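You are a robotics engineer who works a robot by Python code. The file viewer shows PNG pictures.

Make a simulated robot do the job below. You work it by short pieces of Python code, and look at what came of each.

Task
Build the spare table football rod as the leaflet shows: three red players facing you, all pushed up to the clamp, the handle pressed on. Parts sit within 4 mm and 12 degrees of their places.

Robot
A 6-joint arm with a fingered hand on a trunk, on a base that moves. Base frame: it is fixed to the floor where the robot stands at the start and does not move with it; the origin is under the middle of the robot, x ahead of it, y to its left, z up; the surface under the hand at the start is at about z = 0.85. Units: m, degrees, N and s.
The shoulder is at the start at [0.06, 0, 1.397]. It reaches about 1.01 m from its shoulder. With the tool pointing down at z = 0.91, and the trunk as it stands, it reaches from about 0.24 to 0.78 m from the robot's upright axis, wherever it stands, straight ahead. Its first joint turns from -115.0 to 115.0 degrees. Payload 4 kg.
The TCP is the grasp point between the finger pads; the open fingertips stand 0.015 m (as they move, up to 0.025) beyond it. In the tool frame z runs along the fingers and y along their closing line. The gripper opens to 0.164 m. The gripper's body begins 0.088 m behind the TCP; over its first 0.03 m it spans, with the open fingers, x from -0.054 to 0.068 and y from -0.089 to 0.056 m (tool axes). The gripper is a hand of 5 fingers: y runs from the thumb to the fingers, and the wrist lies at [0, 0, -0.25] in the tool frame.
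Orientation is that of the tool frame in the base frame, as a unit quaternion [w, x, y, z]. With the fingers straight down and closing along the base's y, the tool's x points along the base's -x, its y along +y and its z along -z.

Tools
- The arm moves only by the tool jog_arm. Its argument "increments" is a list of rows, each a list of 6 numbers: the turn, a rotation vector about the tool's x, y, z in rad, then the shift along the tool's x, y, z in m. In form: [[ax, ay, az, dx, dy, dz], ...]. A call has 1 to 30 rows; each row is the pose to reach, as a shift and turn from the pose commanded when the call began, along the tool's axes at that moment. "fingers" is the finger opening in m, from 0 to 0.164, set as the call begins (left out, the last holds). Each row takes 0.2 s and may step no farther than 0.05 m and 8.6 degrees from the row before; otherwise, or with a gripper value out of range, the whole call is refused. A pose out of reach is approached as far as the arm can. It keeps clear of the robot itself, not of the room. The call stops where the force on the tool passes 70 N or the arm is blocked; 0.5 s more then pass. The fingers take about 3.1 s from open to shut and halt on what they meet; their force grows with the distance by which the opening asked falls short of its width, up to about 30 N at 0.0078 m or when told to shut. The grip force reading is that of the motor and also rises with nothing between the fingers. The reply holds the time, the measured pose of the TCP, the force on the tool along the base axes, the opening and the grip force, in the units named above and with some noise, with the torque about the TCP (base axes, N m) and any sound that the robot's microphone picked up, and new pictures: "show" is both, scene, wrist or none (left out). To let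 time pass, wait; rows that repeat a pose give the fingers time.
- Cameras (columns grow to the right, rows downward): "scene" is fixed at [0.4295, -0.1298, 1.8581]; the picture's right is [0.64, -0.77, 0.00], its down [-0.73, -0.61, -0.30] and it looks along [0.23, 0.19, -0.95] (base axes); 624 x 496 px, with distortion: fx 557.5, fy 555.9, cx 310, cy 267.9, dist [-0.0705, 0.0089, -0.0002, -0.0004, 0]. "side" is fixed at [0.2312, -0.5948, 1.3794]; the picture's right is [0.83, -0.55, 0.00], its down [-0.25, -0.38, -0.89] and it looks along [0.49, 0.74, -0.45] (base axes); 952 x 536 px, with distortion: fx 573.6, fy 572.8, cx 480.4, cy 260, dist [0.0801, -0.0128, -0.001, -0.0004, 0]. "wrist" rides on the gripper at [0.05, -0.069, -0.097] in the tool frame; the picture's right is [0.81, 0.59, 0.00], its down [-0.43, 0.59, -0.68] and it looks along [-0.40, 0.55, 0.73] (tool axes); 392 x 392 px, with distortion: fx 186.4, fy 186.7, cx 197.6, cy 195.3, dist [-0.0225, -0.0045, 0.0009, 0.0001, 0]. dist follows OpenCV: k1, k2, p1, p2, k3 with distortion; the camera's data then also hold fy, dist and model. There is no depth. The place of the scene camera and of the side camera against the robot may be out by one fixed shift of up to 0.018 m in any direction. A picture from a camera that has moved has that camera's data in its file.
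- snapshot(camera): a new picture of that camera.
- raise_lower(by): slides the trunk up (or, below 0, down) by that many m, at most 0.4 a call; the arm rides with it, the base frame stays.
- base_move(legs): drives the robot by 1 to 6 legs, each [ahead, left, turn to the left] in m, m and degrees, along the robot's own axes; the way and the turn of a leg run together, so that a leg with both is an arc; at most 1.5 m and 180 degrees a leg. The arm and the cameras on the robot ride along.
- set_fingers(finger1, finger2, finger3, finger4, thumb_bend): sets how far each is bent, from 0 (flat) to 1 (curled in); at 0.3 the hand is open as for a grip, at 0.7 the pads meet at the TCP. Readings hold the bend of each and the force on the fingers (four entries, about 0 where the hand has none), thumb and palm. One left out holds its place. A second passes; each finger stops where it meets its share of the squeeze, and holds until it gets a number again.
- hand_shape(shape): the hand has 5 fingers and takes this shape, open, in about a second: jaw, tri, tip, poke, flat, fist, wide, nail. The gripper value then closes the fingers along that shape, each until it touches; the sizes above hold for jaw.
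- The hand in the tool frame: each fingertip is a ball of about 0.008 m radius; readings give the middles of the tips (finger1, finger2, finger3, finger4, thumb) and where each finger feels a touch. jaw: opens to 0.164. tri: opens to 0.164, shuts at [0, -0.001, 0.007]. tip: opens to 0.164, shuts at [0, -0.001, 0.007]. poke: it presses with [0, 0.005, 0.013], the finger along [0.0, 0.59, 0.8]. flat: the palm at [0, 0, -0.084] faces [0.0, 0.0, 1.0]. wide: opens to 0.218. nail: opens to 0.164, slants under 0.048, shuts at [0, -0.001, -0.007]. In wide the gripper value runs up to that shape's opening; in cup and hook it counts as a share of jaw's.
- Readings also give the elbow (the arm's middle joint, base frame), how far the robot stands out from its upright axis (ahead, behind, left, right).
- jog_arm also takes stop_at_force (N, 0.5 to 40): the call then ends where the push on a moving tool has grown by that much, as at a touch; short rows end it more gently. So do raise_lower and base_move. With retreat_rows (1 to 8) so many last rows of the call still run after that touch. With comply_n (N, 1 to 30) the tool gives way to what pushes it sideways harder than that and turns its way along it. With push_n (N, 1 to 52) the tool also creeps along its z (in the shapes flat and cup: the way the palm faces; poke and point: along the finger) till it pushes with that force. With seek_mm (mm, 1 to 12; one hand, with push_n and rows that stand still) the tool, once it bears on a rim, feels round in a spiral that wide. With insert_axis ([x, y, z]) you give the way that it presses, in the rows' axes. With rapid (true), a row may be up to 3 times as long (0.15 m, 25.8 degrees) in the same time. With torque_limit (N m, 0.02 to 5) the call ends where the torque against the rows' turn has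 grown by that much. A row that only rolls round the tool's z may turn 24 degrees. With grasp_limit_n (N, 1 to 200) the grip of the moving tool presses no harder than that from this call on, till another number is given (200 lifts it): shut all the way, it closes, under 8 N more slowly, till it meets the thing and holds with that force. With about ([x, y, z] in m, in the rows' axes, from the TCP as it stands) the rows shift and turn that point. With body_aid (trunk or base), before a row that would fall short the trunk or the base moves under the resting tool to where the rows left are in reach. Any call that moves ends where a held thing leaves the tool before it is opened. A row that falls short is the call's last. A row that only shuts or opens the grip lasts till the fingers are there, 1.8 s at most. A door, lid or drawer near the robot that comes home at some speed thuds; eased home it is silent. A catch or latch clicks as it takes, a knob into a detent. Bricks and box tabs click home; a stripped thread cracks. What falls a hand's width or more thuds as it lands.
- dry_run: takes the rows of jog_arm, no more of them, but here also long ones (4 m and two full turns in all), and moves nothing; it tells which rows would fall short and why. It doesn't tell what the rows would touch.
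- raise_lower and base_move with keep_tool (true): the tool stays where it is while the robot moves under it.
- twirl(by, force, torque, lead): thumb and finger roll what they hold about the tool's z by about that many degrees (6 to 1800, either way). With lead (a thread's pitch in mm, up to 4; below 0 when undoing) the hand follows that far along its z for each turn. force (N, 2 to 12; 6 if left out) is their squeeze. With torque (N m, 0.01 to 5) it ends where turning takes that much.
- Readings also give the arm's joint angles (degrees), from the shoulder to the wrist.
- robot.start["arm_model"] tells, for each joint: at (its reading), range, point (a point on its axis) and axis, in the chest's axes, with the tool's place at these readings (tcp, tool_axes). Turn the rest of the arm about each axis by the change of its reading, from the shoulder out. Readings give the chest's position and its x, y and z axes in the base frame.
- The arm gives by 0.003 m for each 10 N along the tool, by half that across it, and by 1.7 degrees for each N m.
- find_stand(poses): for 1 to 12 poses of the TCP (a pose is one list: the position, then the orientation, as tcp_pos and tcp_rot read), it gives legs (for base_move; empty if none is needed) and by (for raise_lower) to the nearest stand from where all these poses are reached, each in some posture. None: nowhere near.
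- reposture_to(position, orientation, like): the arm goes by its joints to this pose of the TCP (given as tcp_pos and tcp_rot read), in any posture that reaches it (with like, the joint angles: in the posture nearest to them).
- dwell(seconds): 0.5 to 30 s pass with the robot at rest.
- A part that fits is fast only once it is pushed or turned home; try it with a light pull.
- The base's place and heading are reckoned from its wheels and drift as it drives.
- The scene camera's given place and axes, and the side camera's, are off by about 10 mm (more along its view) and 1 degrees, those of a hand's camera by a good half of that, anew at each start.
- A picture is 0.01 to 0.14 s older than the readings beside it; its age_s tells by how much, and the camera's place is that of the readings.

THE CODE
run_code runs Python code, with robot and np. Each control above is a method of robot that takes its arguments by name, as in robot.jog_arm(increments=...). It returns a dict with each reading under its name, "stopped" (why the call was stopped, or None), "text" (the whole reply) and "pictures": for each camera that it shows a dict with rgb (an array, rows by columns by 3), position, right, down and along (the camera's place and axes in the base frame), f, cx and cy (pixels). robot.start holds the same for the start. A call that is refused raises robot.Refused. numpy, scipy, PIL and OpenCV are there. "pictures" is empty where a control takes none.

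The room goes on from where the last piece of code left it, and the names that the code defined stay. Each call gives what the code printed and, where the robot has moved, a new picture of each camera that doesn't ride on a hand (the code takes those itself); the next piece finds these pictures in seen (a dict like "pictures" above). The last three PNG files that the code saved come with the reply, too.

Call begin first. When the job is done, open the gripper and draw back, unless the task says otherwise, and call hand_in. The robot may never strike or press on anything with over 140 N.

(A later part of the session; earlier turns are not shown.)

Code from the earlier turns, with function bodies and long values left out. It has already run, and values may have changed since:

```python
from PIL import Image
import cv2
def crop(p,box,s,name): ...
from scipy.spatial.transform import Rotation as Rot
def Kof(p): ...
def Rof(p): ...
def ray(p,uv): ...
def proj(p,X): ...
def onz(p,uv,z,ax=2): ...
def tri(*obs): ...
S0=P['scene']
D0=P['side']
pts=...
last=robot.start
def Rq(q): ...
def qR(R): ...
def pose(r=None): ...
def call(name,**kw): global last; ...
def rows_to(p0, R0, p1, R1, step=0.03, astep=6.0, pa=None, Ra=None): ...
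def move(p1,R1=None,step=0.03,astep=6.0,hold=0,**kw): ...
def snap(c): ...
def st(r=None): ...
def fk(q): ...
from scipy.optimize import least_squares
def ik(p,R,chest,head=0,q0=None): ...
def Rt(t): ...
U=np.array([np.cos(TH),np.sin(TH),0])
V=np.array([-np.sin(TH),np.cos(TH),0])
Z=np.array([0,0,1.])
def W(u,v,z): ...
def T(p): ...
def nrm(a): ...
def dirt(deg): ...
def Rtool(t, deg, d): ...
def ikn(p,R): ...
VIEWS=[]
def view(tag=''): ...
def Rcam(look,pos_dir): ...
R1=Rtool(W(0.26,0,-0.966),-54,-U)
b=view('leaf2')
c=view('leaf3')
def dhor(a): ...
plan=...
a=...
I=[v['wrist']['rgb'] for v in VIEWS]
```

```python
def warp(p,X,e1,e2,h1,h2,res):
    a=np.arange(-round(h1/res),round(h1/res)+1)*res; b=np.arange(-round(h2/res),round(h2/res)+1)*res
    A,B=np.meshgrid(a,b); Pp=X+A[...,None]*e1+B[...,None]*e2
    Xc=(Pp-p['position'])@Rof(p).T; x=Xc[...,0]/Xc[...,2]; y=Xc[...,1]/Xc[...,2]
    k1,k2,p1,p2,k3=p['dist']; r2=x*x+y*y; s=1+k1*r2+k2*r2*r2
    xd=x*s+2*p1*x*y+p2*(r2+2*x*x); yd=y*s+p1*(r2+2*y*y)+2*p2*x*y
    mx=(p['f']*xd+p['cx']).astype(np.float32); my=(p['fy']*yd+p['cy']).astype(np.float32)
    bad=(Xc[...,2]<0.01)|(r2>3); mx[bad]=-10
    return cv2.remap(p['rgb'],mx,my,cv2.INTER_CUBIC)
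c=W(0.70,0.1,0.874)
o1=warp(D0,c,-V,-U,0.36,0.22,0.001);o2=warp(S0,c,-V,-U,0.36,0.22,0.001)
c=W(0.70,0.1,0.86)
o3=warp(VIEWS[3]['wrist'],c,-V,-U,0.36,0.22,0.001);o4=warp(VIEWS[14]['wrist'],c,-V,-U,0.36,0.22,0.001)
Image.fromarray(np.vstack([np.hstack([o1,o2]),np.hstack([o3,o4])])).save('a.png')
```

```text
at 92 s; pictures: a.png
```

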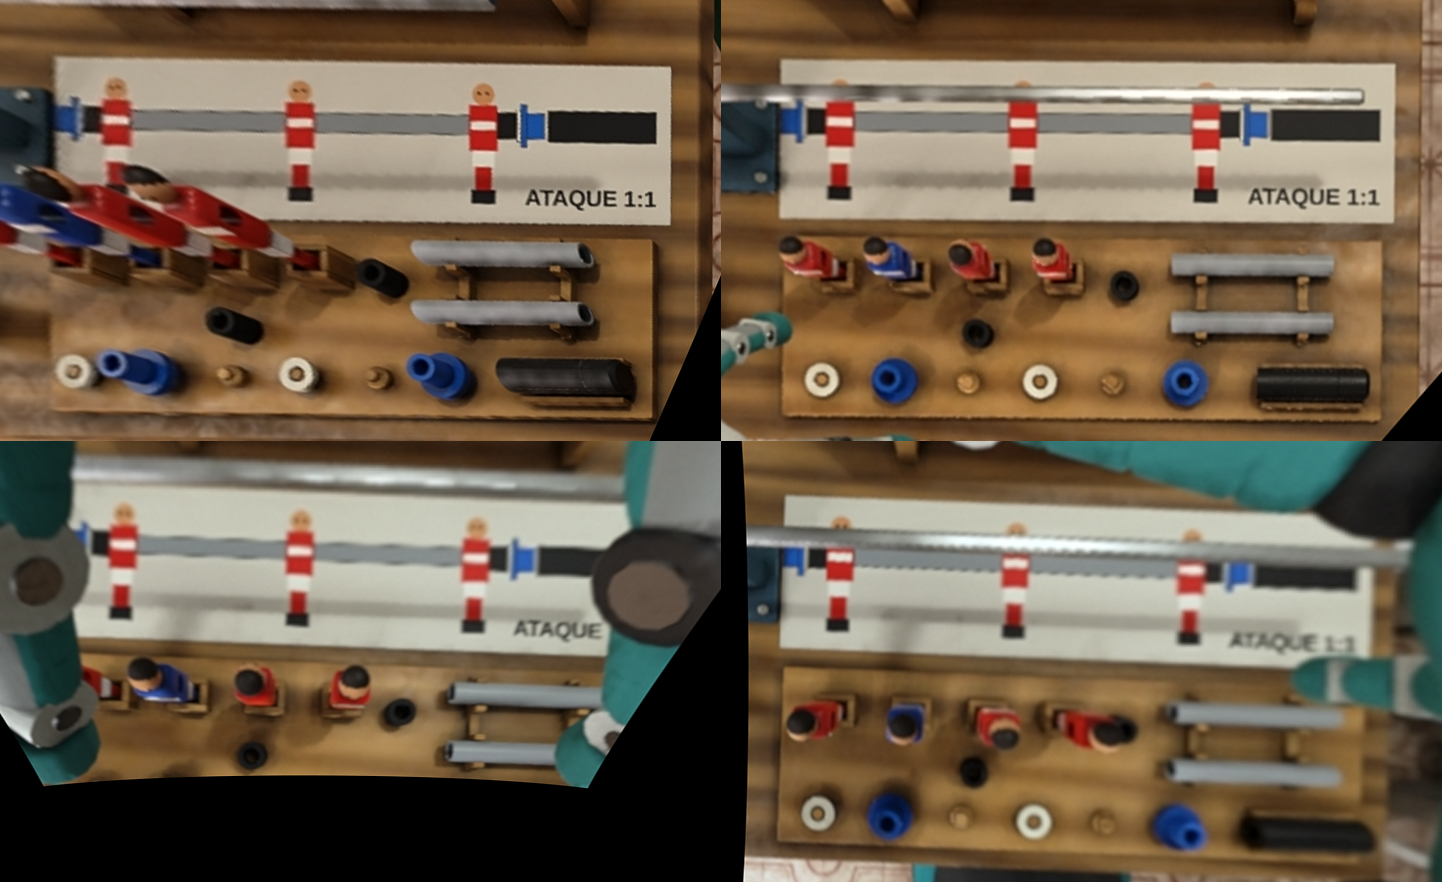

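```python
def px2uv(x,y): return 0.70-(y-220)*0.001, 0.1-(x-721-360)*0.001
FE=[]
for (x,y) in [(839,190),(1022,192),(1206,193),(840,148),(1023,150),(1206,151),(1254,126),(1375,126),(1270,197),(1310,197),(1366,198),(1388,216),(1388,70),(806,124)]:
    u,v=px2uv(x,y); FE.append(dict(X=W(u,v,0.874),e1=-V,e2=-U,k='sheet'))
for uv in [(205.5,234),(278,321)]: FE.append(dict(X=onz(S0,uv,0.890),e1=-V,e2=-U,k='wash'))
A_=np.array([0.8621,-0.2717,0.9545]);B_=np.array([0.9261,0.1335,0.9594]);
C_=tri((S0,(360+540/4,170/4)),(D0,(570+465/4,60+168/4)))[0]
e1=nrm(A_-B_); n_=nrm(np.cross(A_-B_,C_-B_)); e2=np.cross(n_,e1)*-1
def onplane(p,uv,X0,n): o,d=ray(p,uv); return o+d*((X0-o)@n)/(d@n)
for uv in [(345,135),(490,315),(660,285),(640,445),(790,585),(995,575),(980,890),(150,500),(400,618),(425,515),(710,785),(825,893),(530,845),(745,945),(655,985),(430,785)]:
    FE.append(dict(X=onplane(S0,(360+uv[0]/4,uv[1]/4),A_,n_),e1=e1,e2=e2,k='leaf'))
for f in FE: f['ref']=proj(S0,f['X'])[0]; f['n']=np.cross(f['e1'],f['e2'])
def adj(p,d):
    q=dict(p); Rm=Rof(p)@Rot.from_rotvec(d[:3]).as_matrix().T
    q['right'],q['down'],q['along']=Rm; q['position']=np.array(p['position'])+d[3:6]; return q
def wadj(p,d):
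    # correction given in the camera's own axes
    q=dict(p); Rm=Rot.from_rotvec(d[:3]).as_matrix()@Rof(p)
    q['right'],q['down'],q['along']=Rm; q['position']=np.array(p['position'])+Rof(p).T@d[3:6]; return q
def match(tm,im):
    r=cv2.matchTemplate(im.astype(np.float32),tm.astype(np.float32),cv2.TM_CCOEFF_NORMED); _,s,_,(x,y)=cv2.minMaxLoc(r)
    if x in(0,r.shape[1]-1) or y in(0,r.shape[0]-1): return 0,0,0
    dx=(r[y,x-1]-r[y,x+1])/(2*(r[y,x-1]-2*r[y,x]+r[y,x+1])); dy=(r[y-1,x]-r[y+1,x])/(2*(r[y-1,x]-2*r[y,x]+r[y+1,x]))
    return s,x+dx-(r.shape[1]-1)/2,y+dy-(r.shape[0]-1)/2
def gather(cs,cd,cw,Xs,srch,thr,shift=np.zeros(3)):
    obs=[];res=0.0007;h=0.021
    for i,f in enumerate(FE):
        s=adj(S0,cs); Xr=onplane(s,f['ref'],Xs[i],f['n']); tm=warp(s,Xr,f['e1'],f['e2'],h,h,res); obs.append((i,-1,f['ref']))
        for j in [-2]+list(range(len(VIEWS))):
            c=adj(D0,cd) if j==-2 else wadj(VIEWS[j]['wrist'],cw); X=Xs[i]+(shift if j>=0 else 0)
            dd=nrm(X-c['position'])
            if dd@c['along']<0.5 or abs(dd@f['n'])<0.45: continue
            sc,dx,dy=match(tm,warp(c,X,f['e1'],f['e2'],h+srch,h+srch,res))
            if sc>thr: obs.append((i,j,proj(c,X+res*(dx*f['e1']+dy*f['e2']))[0]))
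    return obs
def solve(obs,x0):
    n=len(FE); nv=len(VIEWS); by={}
    for i,j,uv in obs: by.setdefault(j,[]).append((i,uv))
    def fun(x):
        Xs=x[18:18+3*n].reshape(-1,3); dv=x[18+3*n:].reshape(-1,6); out=[]
        for j,l in by.items():
            c=adj(S0,x[:6]) if j==-1 else adj(D0,x[6:12]) if j==-2 else adj(wadj(VIEWS[j]['wrist'],x[12:18]),dv[j])
            out.append((proj(c,Xs[[a for a,b in l]])-np.array([b for a,b in l])).ravel()/0.25)
        out.append((dv/np.array([.001]*3+[.0004]*3)).ravel())
        out.append(x[:18]/np.array(([.03]*3+[.03]*3)*2+[.015]*3+[.008]*3))
        out.append((Xs-X00).ravel()/0.1)
        zs=Xs[[i for i,f in enumerate(FE) if f['k']=='sheet'],2]; out.append((zs-zs.mean())/0.0003)
        return np.concatenate(out)
    s=least_squares(fun,x0,loss='soft_l1',x_scale=0.001,max_nfev=40); m=2*len(obs)
    print(len(obs),'median px',np.median(abs(s.fun[:m]))*0.25,'90%',np.percentile(abs(s.fun[:m]),90)*0.25); return s
X00=np.array([f['X'] for f in FE]); n=len(FE)
x=np.r_[np.zeros(18),X00.ravel(),np.zeros(6*len(VIEWS))]
obs=gather(x[:6],x[6:12],x[12:18],X00,0.022,0.85,np.array([0,0,-0.02]))
s=solve(obs,x);x=s.x
for it in range(2):
    obs=gather(x[:6],x[6:12],x[12:18],x[18:18+3*n].reshape(-1,3),0.005,0.85); s=solve(obs,x); x=s.x
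    print(x[:18].reshape(3,6))
XS=x[18:18+3*n].reshape(-1,3)
for i,f in enumerate(FE): print(f['k'],T(XS[i]),sum(o[0]==i for o in obs))
print(x[18+3*n:].reshape(-1,6))
cov=np.linalg.inv(s.jac.T@s.jac); print(np.sqrt(np.diag(cov))[:21])
```

```text
217 median px 0.045972092132075204 90% 0.12815497216853655
249 median px 0.04566190422643501 90% 0.12107839762537936
[[ 0.0028 -0.0029 -0.0091  0.0058  0.0075 -0.0129]
 [-0.0047  0.0087 -0.0081  0.0029  0.0031 -0.0048]
 [-0.0016 -0.0088  0.0173  0.0053 -0.0004 -0.0137]]
250 median px 0.04695420512021542 90% 0.11982266828822791
[[ 0.0027 -0.003  -0.0092  0.0056  0.0076 -0.0129]
 [-0.0047  0.0089 -0.0082  0.0029  0.0031 -0.0047]
 [-0.0017 -0.0088  0.0172  0.0053 -0.0004 -0.0137]]
sheet [0.7438 0.3554 0.8521] 11
sheet [0.7399 0.1702 0.8521] 16
sheet [ 0.7368 -0.0158  0.8521] 15
sheet [0.7862 0.3539 0.8521] 12
sheet [0.7822 0.1689 0.8522] 16
sheet [ 0.7794 -0.0162  0.8522] 15
sheet [ 0.804  -0.0648  0.8521] 12
sheet [ 0.8028 -0.1868  0.8521] 8
sheet [ 0.7322 -0.0803  0.8521] 12
sheet [ 0.7319 -0.1207  0.8521] 8
sheet [ 0.7303 -0.1771  0.8521] 6
sheet [ 0.7117 -0.1993  0.8522] 5
sheet [ 0.8592 -0.2006  0.8523] 6
sheet [0.8106 0.3883 0.8521] 10
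wash [0.5501 0.3655 0.8725] 6
wash [0.5456 0.1487 0.8726] 10
leaf [1.0208 0.2776 1.1292] 3
leaf [1.0117 0.1853 1.116 ] 3
leaf [1.0367 0.139  1.1605] 3
leaf [1.0113 0.1062 1.1174] 4
leaf [1.0097 0.0281 1.1168] 3
leaf [ 1.0247 -0.0231  1.1749] 1
leaf [ 0.9897 -0.1019  1.086 ] 4
leaf [0.9303 0.2632 0.9723] 8
leaf [0.95   0.1386 1.0103] 8
leaf [0.9713 0.1573 1.0463] 5
leaf [ 0.9689 -0.0029  1.0467] 5
leaf [ 0.9683 -0.0642  1.0476] 5
leaf [0.9313 0.0331 0.9807] 9
leaf [ 0.9482 -0.058   1.0126] 4
leaf [ 0.9276 -0.0452  0.9757] 6
leaf [0.9254 0.0822 0.969 ] 11
[[ 0.0002  0.     -0.0002  0.0001 -0.0002 -0.    ]
 [-0.     -0.0006  0.0011  0.0012  0.0008 -0.0001]
 [-0.0006  0.0006 -0.0007 -0.0001 -0.0007 -0.0011]
 [ 0.0007 -0.0008 -0.0001 -0.      0.0004  0.0005]
 [ 0.0017  0.0007  0.0006 -0.0001  0.0004 -0.0006]
 [ 0.002  -0.0006 -0.0001  0.0002  0.0007 -0.    ]
 [ 0.0003  0.0013  0.0005 -0.0004  0.0003 -0.    ]
 [-0.0016 -0.0007 -0.0005  0.0003 -0.0004  0.0001]
 [-0.0008  0.0002  0.0003 -0.0001 -0.0003 -0.    ]
 [ 0.0005 -0.0006  0.0001  0.0003  0.0002  0.    ]
 [-0.0002  0.0005  0.0013 -0.0002 -0.0001  0.0001]
 [ 0.     -0.0015  0.0001  0.0008 -0.0001  0.0001]
 [ 0.     -0.0001 -0.0006 -0.0001 -0.0001  0.0003]
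 [-0.0005  0.0001 -0.0006 -0.0001 -0.0002  0.0002]
 [-0.      0.0014 -0.0003 -0.0004 -0.0001  0.0001]
 [-0.0005  0.0007 -0.0002 -0.0003 -0.0001 -0.0005]]
[0.0013 0.0024 0.0015 0.0024 0.0015 0.0015 0.001  0.0014 0.0016 0.0014 0.0014 0.0014 0.0008 0.0011 0.0012 0.0004 0.0005 0.0007 0.0005 0.0006 0.0011]
at 92 s; pictures: none, as the robot has not moved
```

```python
CS,CD,CW=x[:6].copy(),x[6:12].copy(),x[12:18].copy(); DV=x[18+3*n:].reshape(-1,6).copy()
def fix(c,p): return adj(p,CS) if c=='scene' else adj(p,CD) if c=='side' else wadj(p,CW)
def cam(c,n=1):
    ps=[snap(c) for _ in range(n)]; q=fix(c,ps[0]); q['rgb']=np.mean([p['rgb'] for p in ps],0).round().astype(np.uint8)
    if c=='wrist':
        for k in('position','right','down','along'): q[k]=np.mean([fix(c,p)[k] for p in ps],0)
    return q
SC=fix('scene',S0);SD=fix('side',D0);WV=[adj(fix('wrist',v['wrist']),DV[j]) for j,v in enumerate(VIEWS)]
d=XS[0]-XS[2]+XS[3]-XS[5]; TH=-np.arctan2(d[0],d[1]); print(np.degrees(TH))
U=np.array([np.cos(TH),np.sin(TH),0]);V=np.array([-np.sin(TH),np.cos(TH),0])
for k,(a,b) in pts.items(): X,e=tri((SC,a),(SD,b)); print(k,T(X),e)
print([T(XS[i]) for i in(0,1,2,14,15)])
from PIL import ImageDraw
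def show(p,X,half,s,curves=(),name=None):
    c=proj(p,X)[0] if len(X)==3 else X; x0=int(round(c[0]-half));y0=int(round(c[1]-half))
    im=Image.fromarray(p['rgb']).crop((x0,y0,x0+2*half,y0+2*half)).resize((int(2*half*s),int(2*half*s)),Image.BICUBIC); dr=ImageDraw.Draw(im)
    for cv,col in curves:
        q=(proj(p,cv)-[x0,y0]+0.5)*s
        if len(q)==1: a,b=q[0]; dr.line([a-5,b,a+5,b],fill=col); dr.line([a,b-5,a,b+5],fill=col)
        else: dr.line([tuple(t) for t in q],fill=col)
    dr.text((3,3),f'{x0},{y0} x{s}',fill='yellow')
    if name: im.save(name)
    return im
def circ(c,n,r,N=40):
    n=nrm(n); a=nrm(np.cross(n,[0.3,0.1,0.9] if abs(n[2])<0.9 else [1,0,0])); b=np.cross(n,a); t=np.linspace(0,2*np.pi,N+1)[:,None]
    return c+r*(np.cos(t)*a+np.sin(t)*b)
def tile(ims,name,nc=3):
    w=max(i.width for i in ims);h=max(i.height for i in ims); nr=-(-len(ims)//nc); o=Image.new('RGB',(w*min(nc,len(ims)),h*nr))
    for k,i in enumerate(ims): o.paste(i,(w*(k%nc),h*(k//nc)))
    o.save(name)
def tipsW(r=None):
    r=r or last; p,R=pose(r); return p+np.array(r['fingertips'])@R.T
def tipcurves(p,tw): return [(circ(t,t-p['position'],0.008),'yellow') for t in tw]
sd=cam('side',3); sc=cam('scene',3)
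tile([show(sd,pose()[0],140,3,tipcurves(sd,tipsW())),show(sc,pose()[0],140,3,tipcurves(sc,tipsW()))],'a.png')
E=tri((SC,(517,352)),(SD,(706,343)))[0]
tile([show(SD,E,20,12,[(E,'red')]),show(SC,E,20,12,[(E,'red')])]+[show(WV[j],E,20,12,[(E,'red')]) for j in(6,9,15,12)],'b.png')
```

```text
-10.569515373331283
rodend [ 0.7854 -0.1428  0.9865] [0.0001, 0.0001]
rodroot [0.7797 0.4173 0.9893] [0.0006, 0.0006]
washer1 [0.5439 0.3769 0.8694] [0.0004, 0.0004]
washer2 [0.5432 0.1595 0.8693] [0.0002, 0.0002]
bush1 [0.5425 0.296  0.8968] [0.0003, 0.0003]
bush2 [0.5437 0.0151 0.8927] [0.0008, 0.0008]
bump1 [0.5893 0.219  0.881 ] [0.0007, 0.0007]
bump2 [0.6387 0.0767 0.8796] [0.0006, 0.0006]
sheetc1 [ 0.8699 -0.1906  0.8502] [0.0002, 0.0002]
sheetc2 [ 0.7092 -0.19    0.8507] [0.0013, 0.0013]
p4head [0.6519 0.1375 0.9745] [0.0021, 0.0021]
p1head [0.6516 0.3596 0.9768] [0.0008, 0.0008]
[array([0.7371, 0.3692, 0.8521]), array([0.7365, 0.184 , 0.8521]), array([ 0.737 , -0.002 ,  0.8521]), array([0.5432, 0.3757, 0.8725]), array([0.5427, 0.1589, 0.8726])]
at 92 s; pictures: a.png, b.png
```

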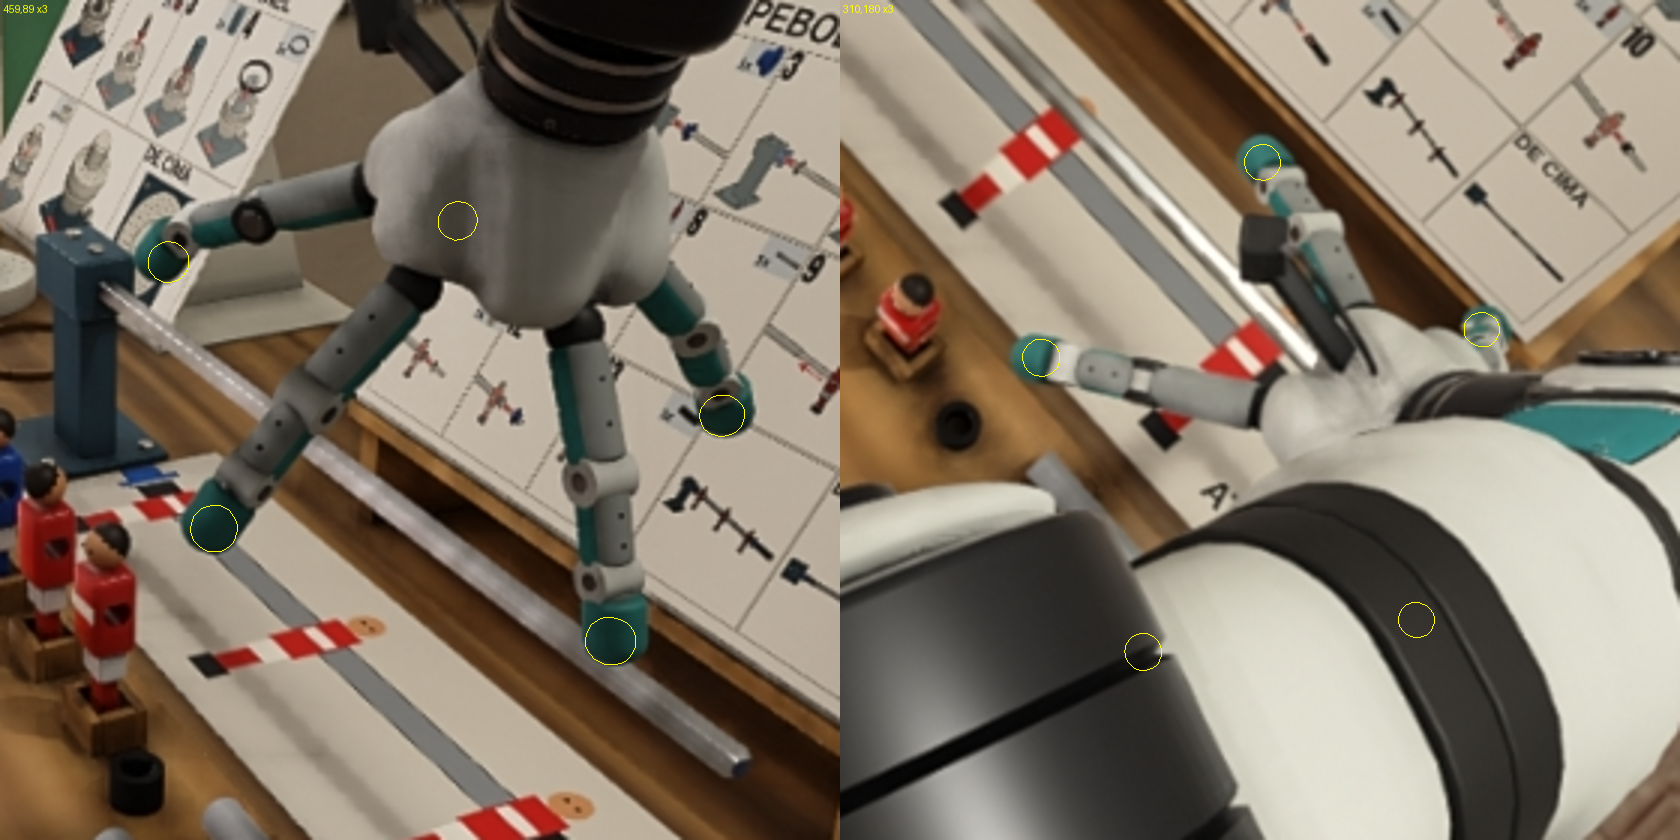

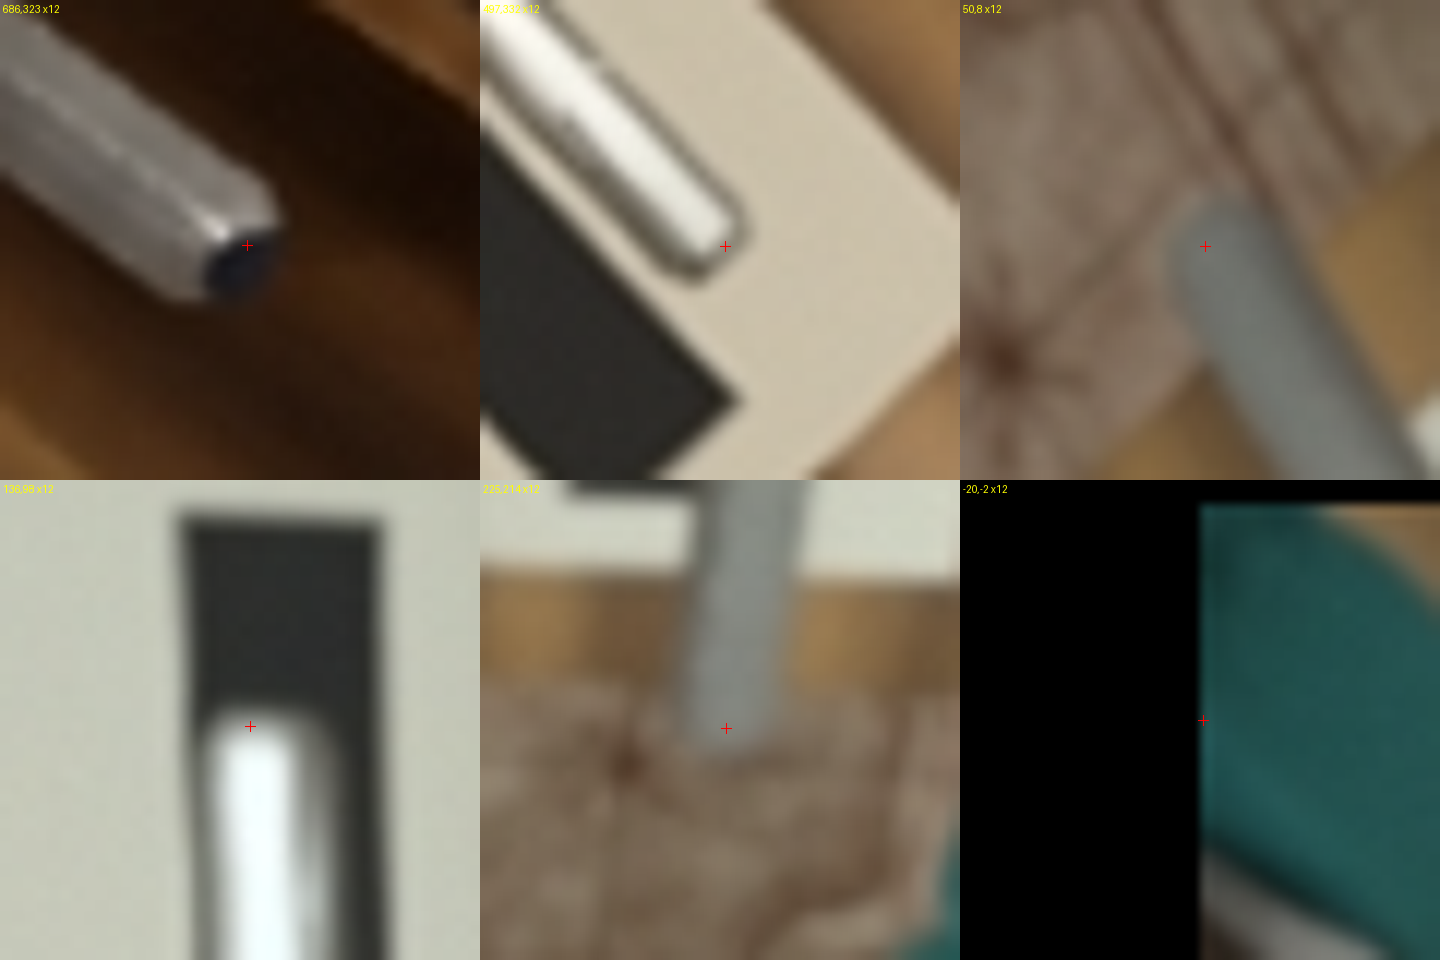

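```python
def grid(img,res,c1,c2,stepm=0.01):
    # img columns run along -V, rows along -U
    im=Image.fromarray(img);dr=ImageDraw.Draw(im);h,w=img.shape[:2]
    for k in range(-100,100):
        v=k*stepm; xx=(w-1)/2-(v-c1)/res
        if 0<=xx<w: dr.line([xx,0,xx,8],fill='cyan'); dr.text((xx-8,9),str(round(v*1000)),fill='cyan')
        yy=(h-1)/2-(v-c2)/res
        if 0<=yy<h: dr.line([0,yy,8,yy],fill='cyan'); dr.text((10,yy-5),str(round(v*1000)),fill='cyan')
    return im
res=0.0002
a=grid(warp(SD,W(0.79,0.37,0.8521),-V,-U,0.08,0.07,res),res,0.37,0.79)
b=grid(warp(WV[1],W(0.79,0.37,0.8521),-V,-U,0.08,0.07,res),res,0.37,0.79)
c=grid(warp(SD,W(0.79,-0.08,0.8521),-V,-U,0.11,0.04,res),res,-0.08,0.79)
tile([a,b,c],'a.png',2)
# rod edges
A=[];bb=[]
for name,c in [('side',SD),('scene',SC)]+[(j,WV[j]) for j in range(len(WV))]:
    for v in(-0.11,0.0,0.1,0.25,0.35):
        X=W(0.783,v,0.985); d=X-c['position']; uv=proj(c,X)[0]
        if isinstance(name,int) and not(nrm(d)@c['along']>0.6 and 110<uv[0]<280 and 5<uv[1]<260): continue
        e=nrm(np.cross(V,d)); im=warp(c,X,e,V,0.018,0.012,0.0002).astype(float).mean(0)
        g=np.linalg.norm(np.gradient(im,axis=0),axis=1); xs=(np.arange(len(g))-90)*0.2
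        l=np.argmax(g*((xs>-11)&(xs<-5)));r_=np.argmax(g*((xs<11)&(xs>5)))
        print(name,v,T(e).round(2),'mid %.1f w %.1f'%((xs[l]+xs[r_])/2,xs[r_]-xs[l]),g[l].round(1),g[r_].round(1))
```

```text
side -0.11 [-0.66 -0.   -0.75] mid -1.2 w 14.0 16.4 11.6
side 0.0 [-0.66 -0.   -0.75] mid -1.0 w 14.0 12.2 17.0
side 0.1 [-0.66 -0.   -0.75] mid -1.2 w 14.4 17.0 20.7
side 0.25 [-0.66 -0.   -0.75] mid -1.0 w 14.0 14.8 9.8
side 0.35 [-0.66 -0.   -0.75] mid 1.2 w 18.0 3.6 6.6
scene -0.11 [-0.93  0.   -0.36] mid 2.0 w 15.2 17.3 21.6
scene 0.0 [-0.93  0.   -0.36] mid 0.0 w 11.6 15.7 4.4
scene 0.1 [-0.93  0.   -0.36] mid 0.2 w 11.2 14.4 12.7
scene 0.25 [-0.93  0.   -0.36] mid -0.9 w 13.8 11.1 10.3
scene 0.35 [-0.93  0.   -0.36] mid 1.5 w 18.6 10.7 6.8
0 0.1 [-0.92  0.   -0.4 ] mid -0.1 w 11.0 13.9 16.8
0 0.25 [-0.92  0.   -0.4 ] mid -1.0 w 13.6 14.5 7.0
1 0.25 [-0.79  0.   -0.61] mid -0.5 w 15.8 10.9 13.9
2 0.0 [-0.79 -0.   -0.61] mid -0.6 w 16.4 15.7 17.9
2 0.1 [-0.79 -0.   -0.61] mid -0.7 w 16.2 11.0 19.6
3 0.1 [-0.8 -0.  -0.6] mid -0.9 w 15.8 12.3 10.5
3 0.25 [-0.8 -0.  -0.6] mid -1.1 w 15.0 8.7 8.4
4 0.1 [-0.75 -0.   -0.66] mid 0.7 w 20.2 12.3 2.1
4 0.25 [-0.75 -0.   -0.66] mid -1.1 w 13.8 7.9 5.9
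6 0.0 [-0.89 -0.   -0.46] mid -2.7 w 16.2 10.9 6.5
6 0.1 [-0.89 -0.   -0.46] mid -2.8 w 16.0 9.3 9.6
6 0.25 [-0.89 -0.   -0.46] mid -2.4 w 16.8 5.4 3.7
7 0.0 [-0.95 -0.   -0.32] mid -0.7 w 14.2 7.9 3.5
7 0.1 [-0.95  0.   -0.32] mid 0.8 w 12.4 9.7 5.2
7 0.25 [-0.95  0.   -0.32] mid -1.0 w 13.6 9.3 5.2
9 -0.11 [-0.98 -0.   -0.19] mid 2.1 w 17.4 13.2 19.2
9 0.0 [-0.98 -0.   -0.19] mid -0.1 w 15.0 10.6 10.9
10 0.1 [-1.    0.   -0.02] mid 0.4 w 11.2 11.0 14.7
11 0.0 [-0.99 -0.   -0.14] mid 0.4 w 11.2 13.8 13.2
11 0.1 [-0.99 -0.   -0.14] mid 1.7 w 18.2 3.4 5.4
12 0.0 [-0.86  0.   -0.5 ] mid -0.8 w 12.4 13.6 10.4
12 0.1 [-0.86  0.   -0.5 ] mid -1.3 w 13.4 5.5 9.6
12 0.25 [-0.86  0.   -0.5 ] mid 0.4 w 17.6 4.5 2.4
12 0.35 [-0.86  0.   -0.5 ] mid -0.6 w 14.8 5.9 7.5
13 0.0 [-0.85 -0.   -0.53] mid -1.5 w 13.4 2.1 8.3
13 0.1 [-0.85 -0.   -0.53] mid -1.2 w 12.8 6.3 9.5
13 0.25 [-0.85 -0.   -0.53] mid -1.5 w 13.4 8.1 10.2
13 0.35 [-0.85 -0.   -0.53] mid -1.8 w 14.8 4.2 0.5
14 0.1 [-0.96  0.   -0.3 ] mid 0.8 w 12.4 3.9 4.1
14 0.25 [-0.96  0.   -0.3 ] mid -0.1 w 11.8 12.5 5.1
14 0.35 [-0.96  0.   -0.3 ] mid -1.1 w 14.2 13.9 11.2
15 -0.11 [-0.96  0.   -0.29] mid -1.6 w 13.6 7.3 2.0
15 0.0 [-0.96  0.   -0.29] mid 0.7 w 14.2 11.0 11.4
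15 0.1 [-0.96 -0.   -0.29] mid -1.6 w 14.0 11.5 3.8
at 92 s; pictures: none, as the robot has not moved
```

View /workdir/runs/start0/a.png

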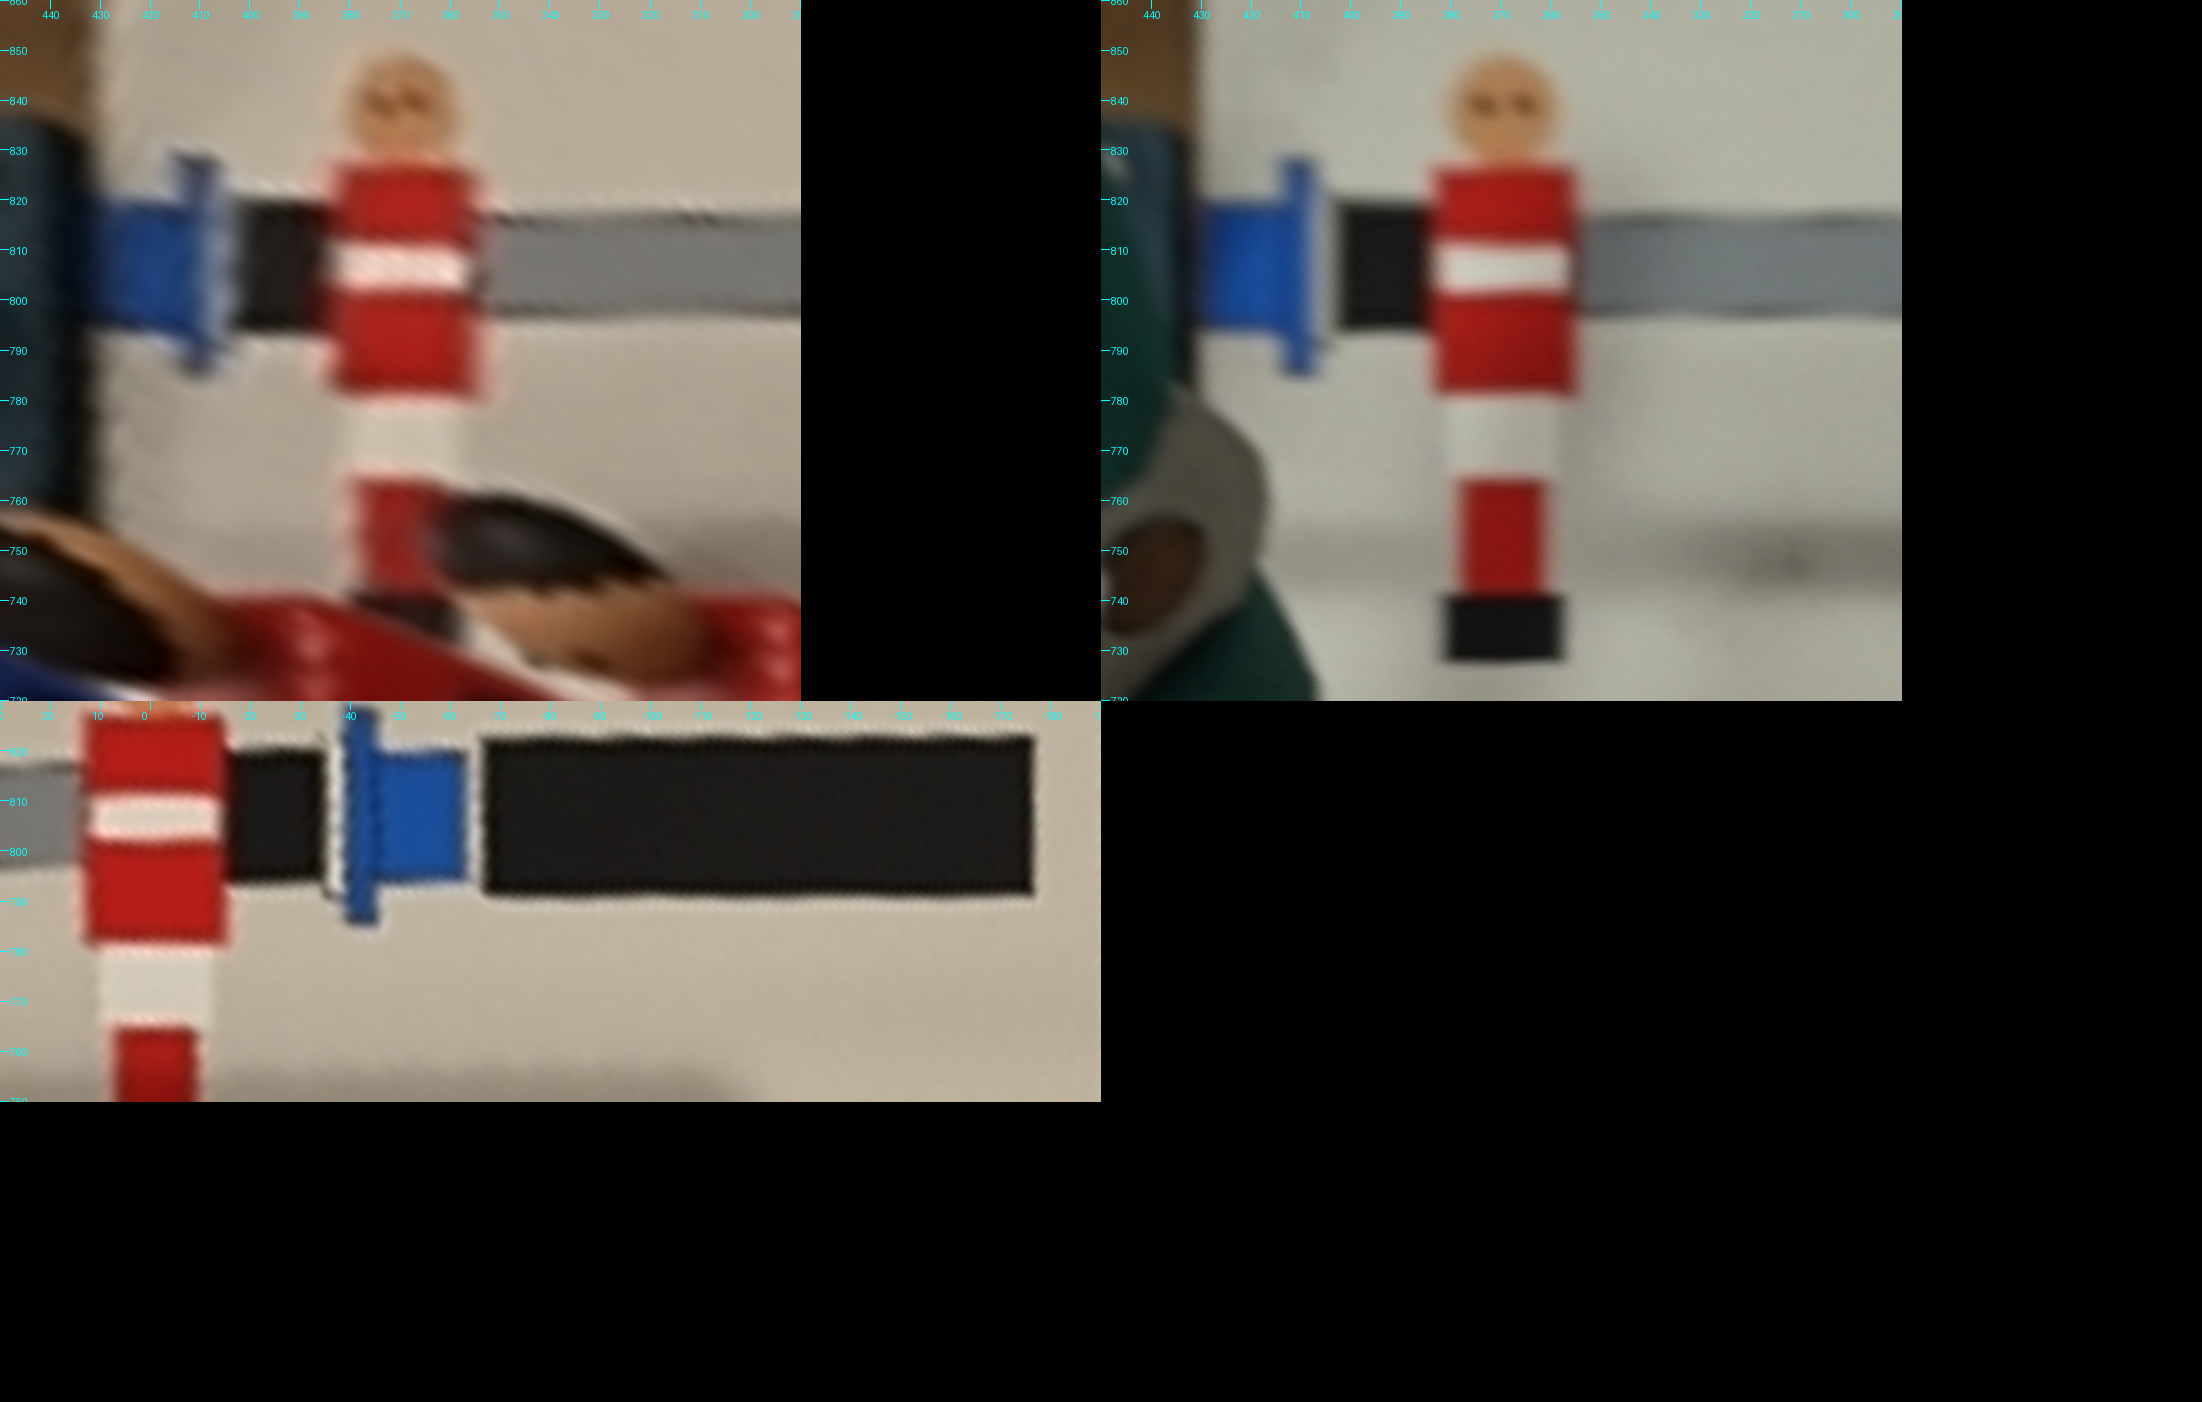

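```python
def bushc(c,ax,col='yellow'):  # c: middle of the flange's outer face, ax toward the neck
    return [(circ(c,ax,.022),col),(circ(c+ax*.006,ax,.022),col),(circ(c+ax*.024,ax,.013),col),(circ(c+ax*.024,ax,.0085),col)]
def ringc(c,ax,r,h,col='yellow'): return [(circ(c,ax,r),col),(circ(c+ax*h,ax,r),col),(circ(c+ax*h,ax,.0085),col)]
def boxc(c,ax,hs,col='yellow'):
    o=[]
    for i in range(3):
        j,k=(i+1)%3,(i+2)%3
        for a in(-1,1):
            for b in(-1,1): m=c+a*hs[j]*ax[j]+b*hs[k]*ax[k]; o.append((np.array([m-hs[i]*ax[i],m+hs[i]*ax[i]]),col))
    return o
B1=W(0.543,0.3035,0.8685);B2=W(0.5428,0.0142,0.8685);W1=W(0.5432,0.3757,0.8685);W2=W(0.5427,0.1589,0.8685)
K1=W(0.5893,0.219,0.8595);K2=W(0.6387,0.0767,0.8595)
cur=bushc(B1,Z)+bushc(B2,Z)+ringc(W1,Z,.016,.004)+ringc(W2,Z,.016,.004)+ringc(K1,Z,.013,.02)+ringc(K2,Z,.013,.02)
ims=[]
for X in(B1,B2,K1,K2):
    ims+=[show(c,X+Z*.01,24,7,cur) for c in(SD,SC,WV[4],WV[14 if T(X)[1]>0.1 else 15])]
tile(ims,'a.png',4)
```

```text
at 92 s; pictures: a.png
```

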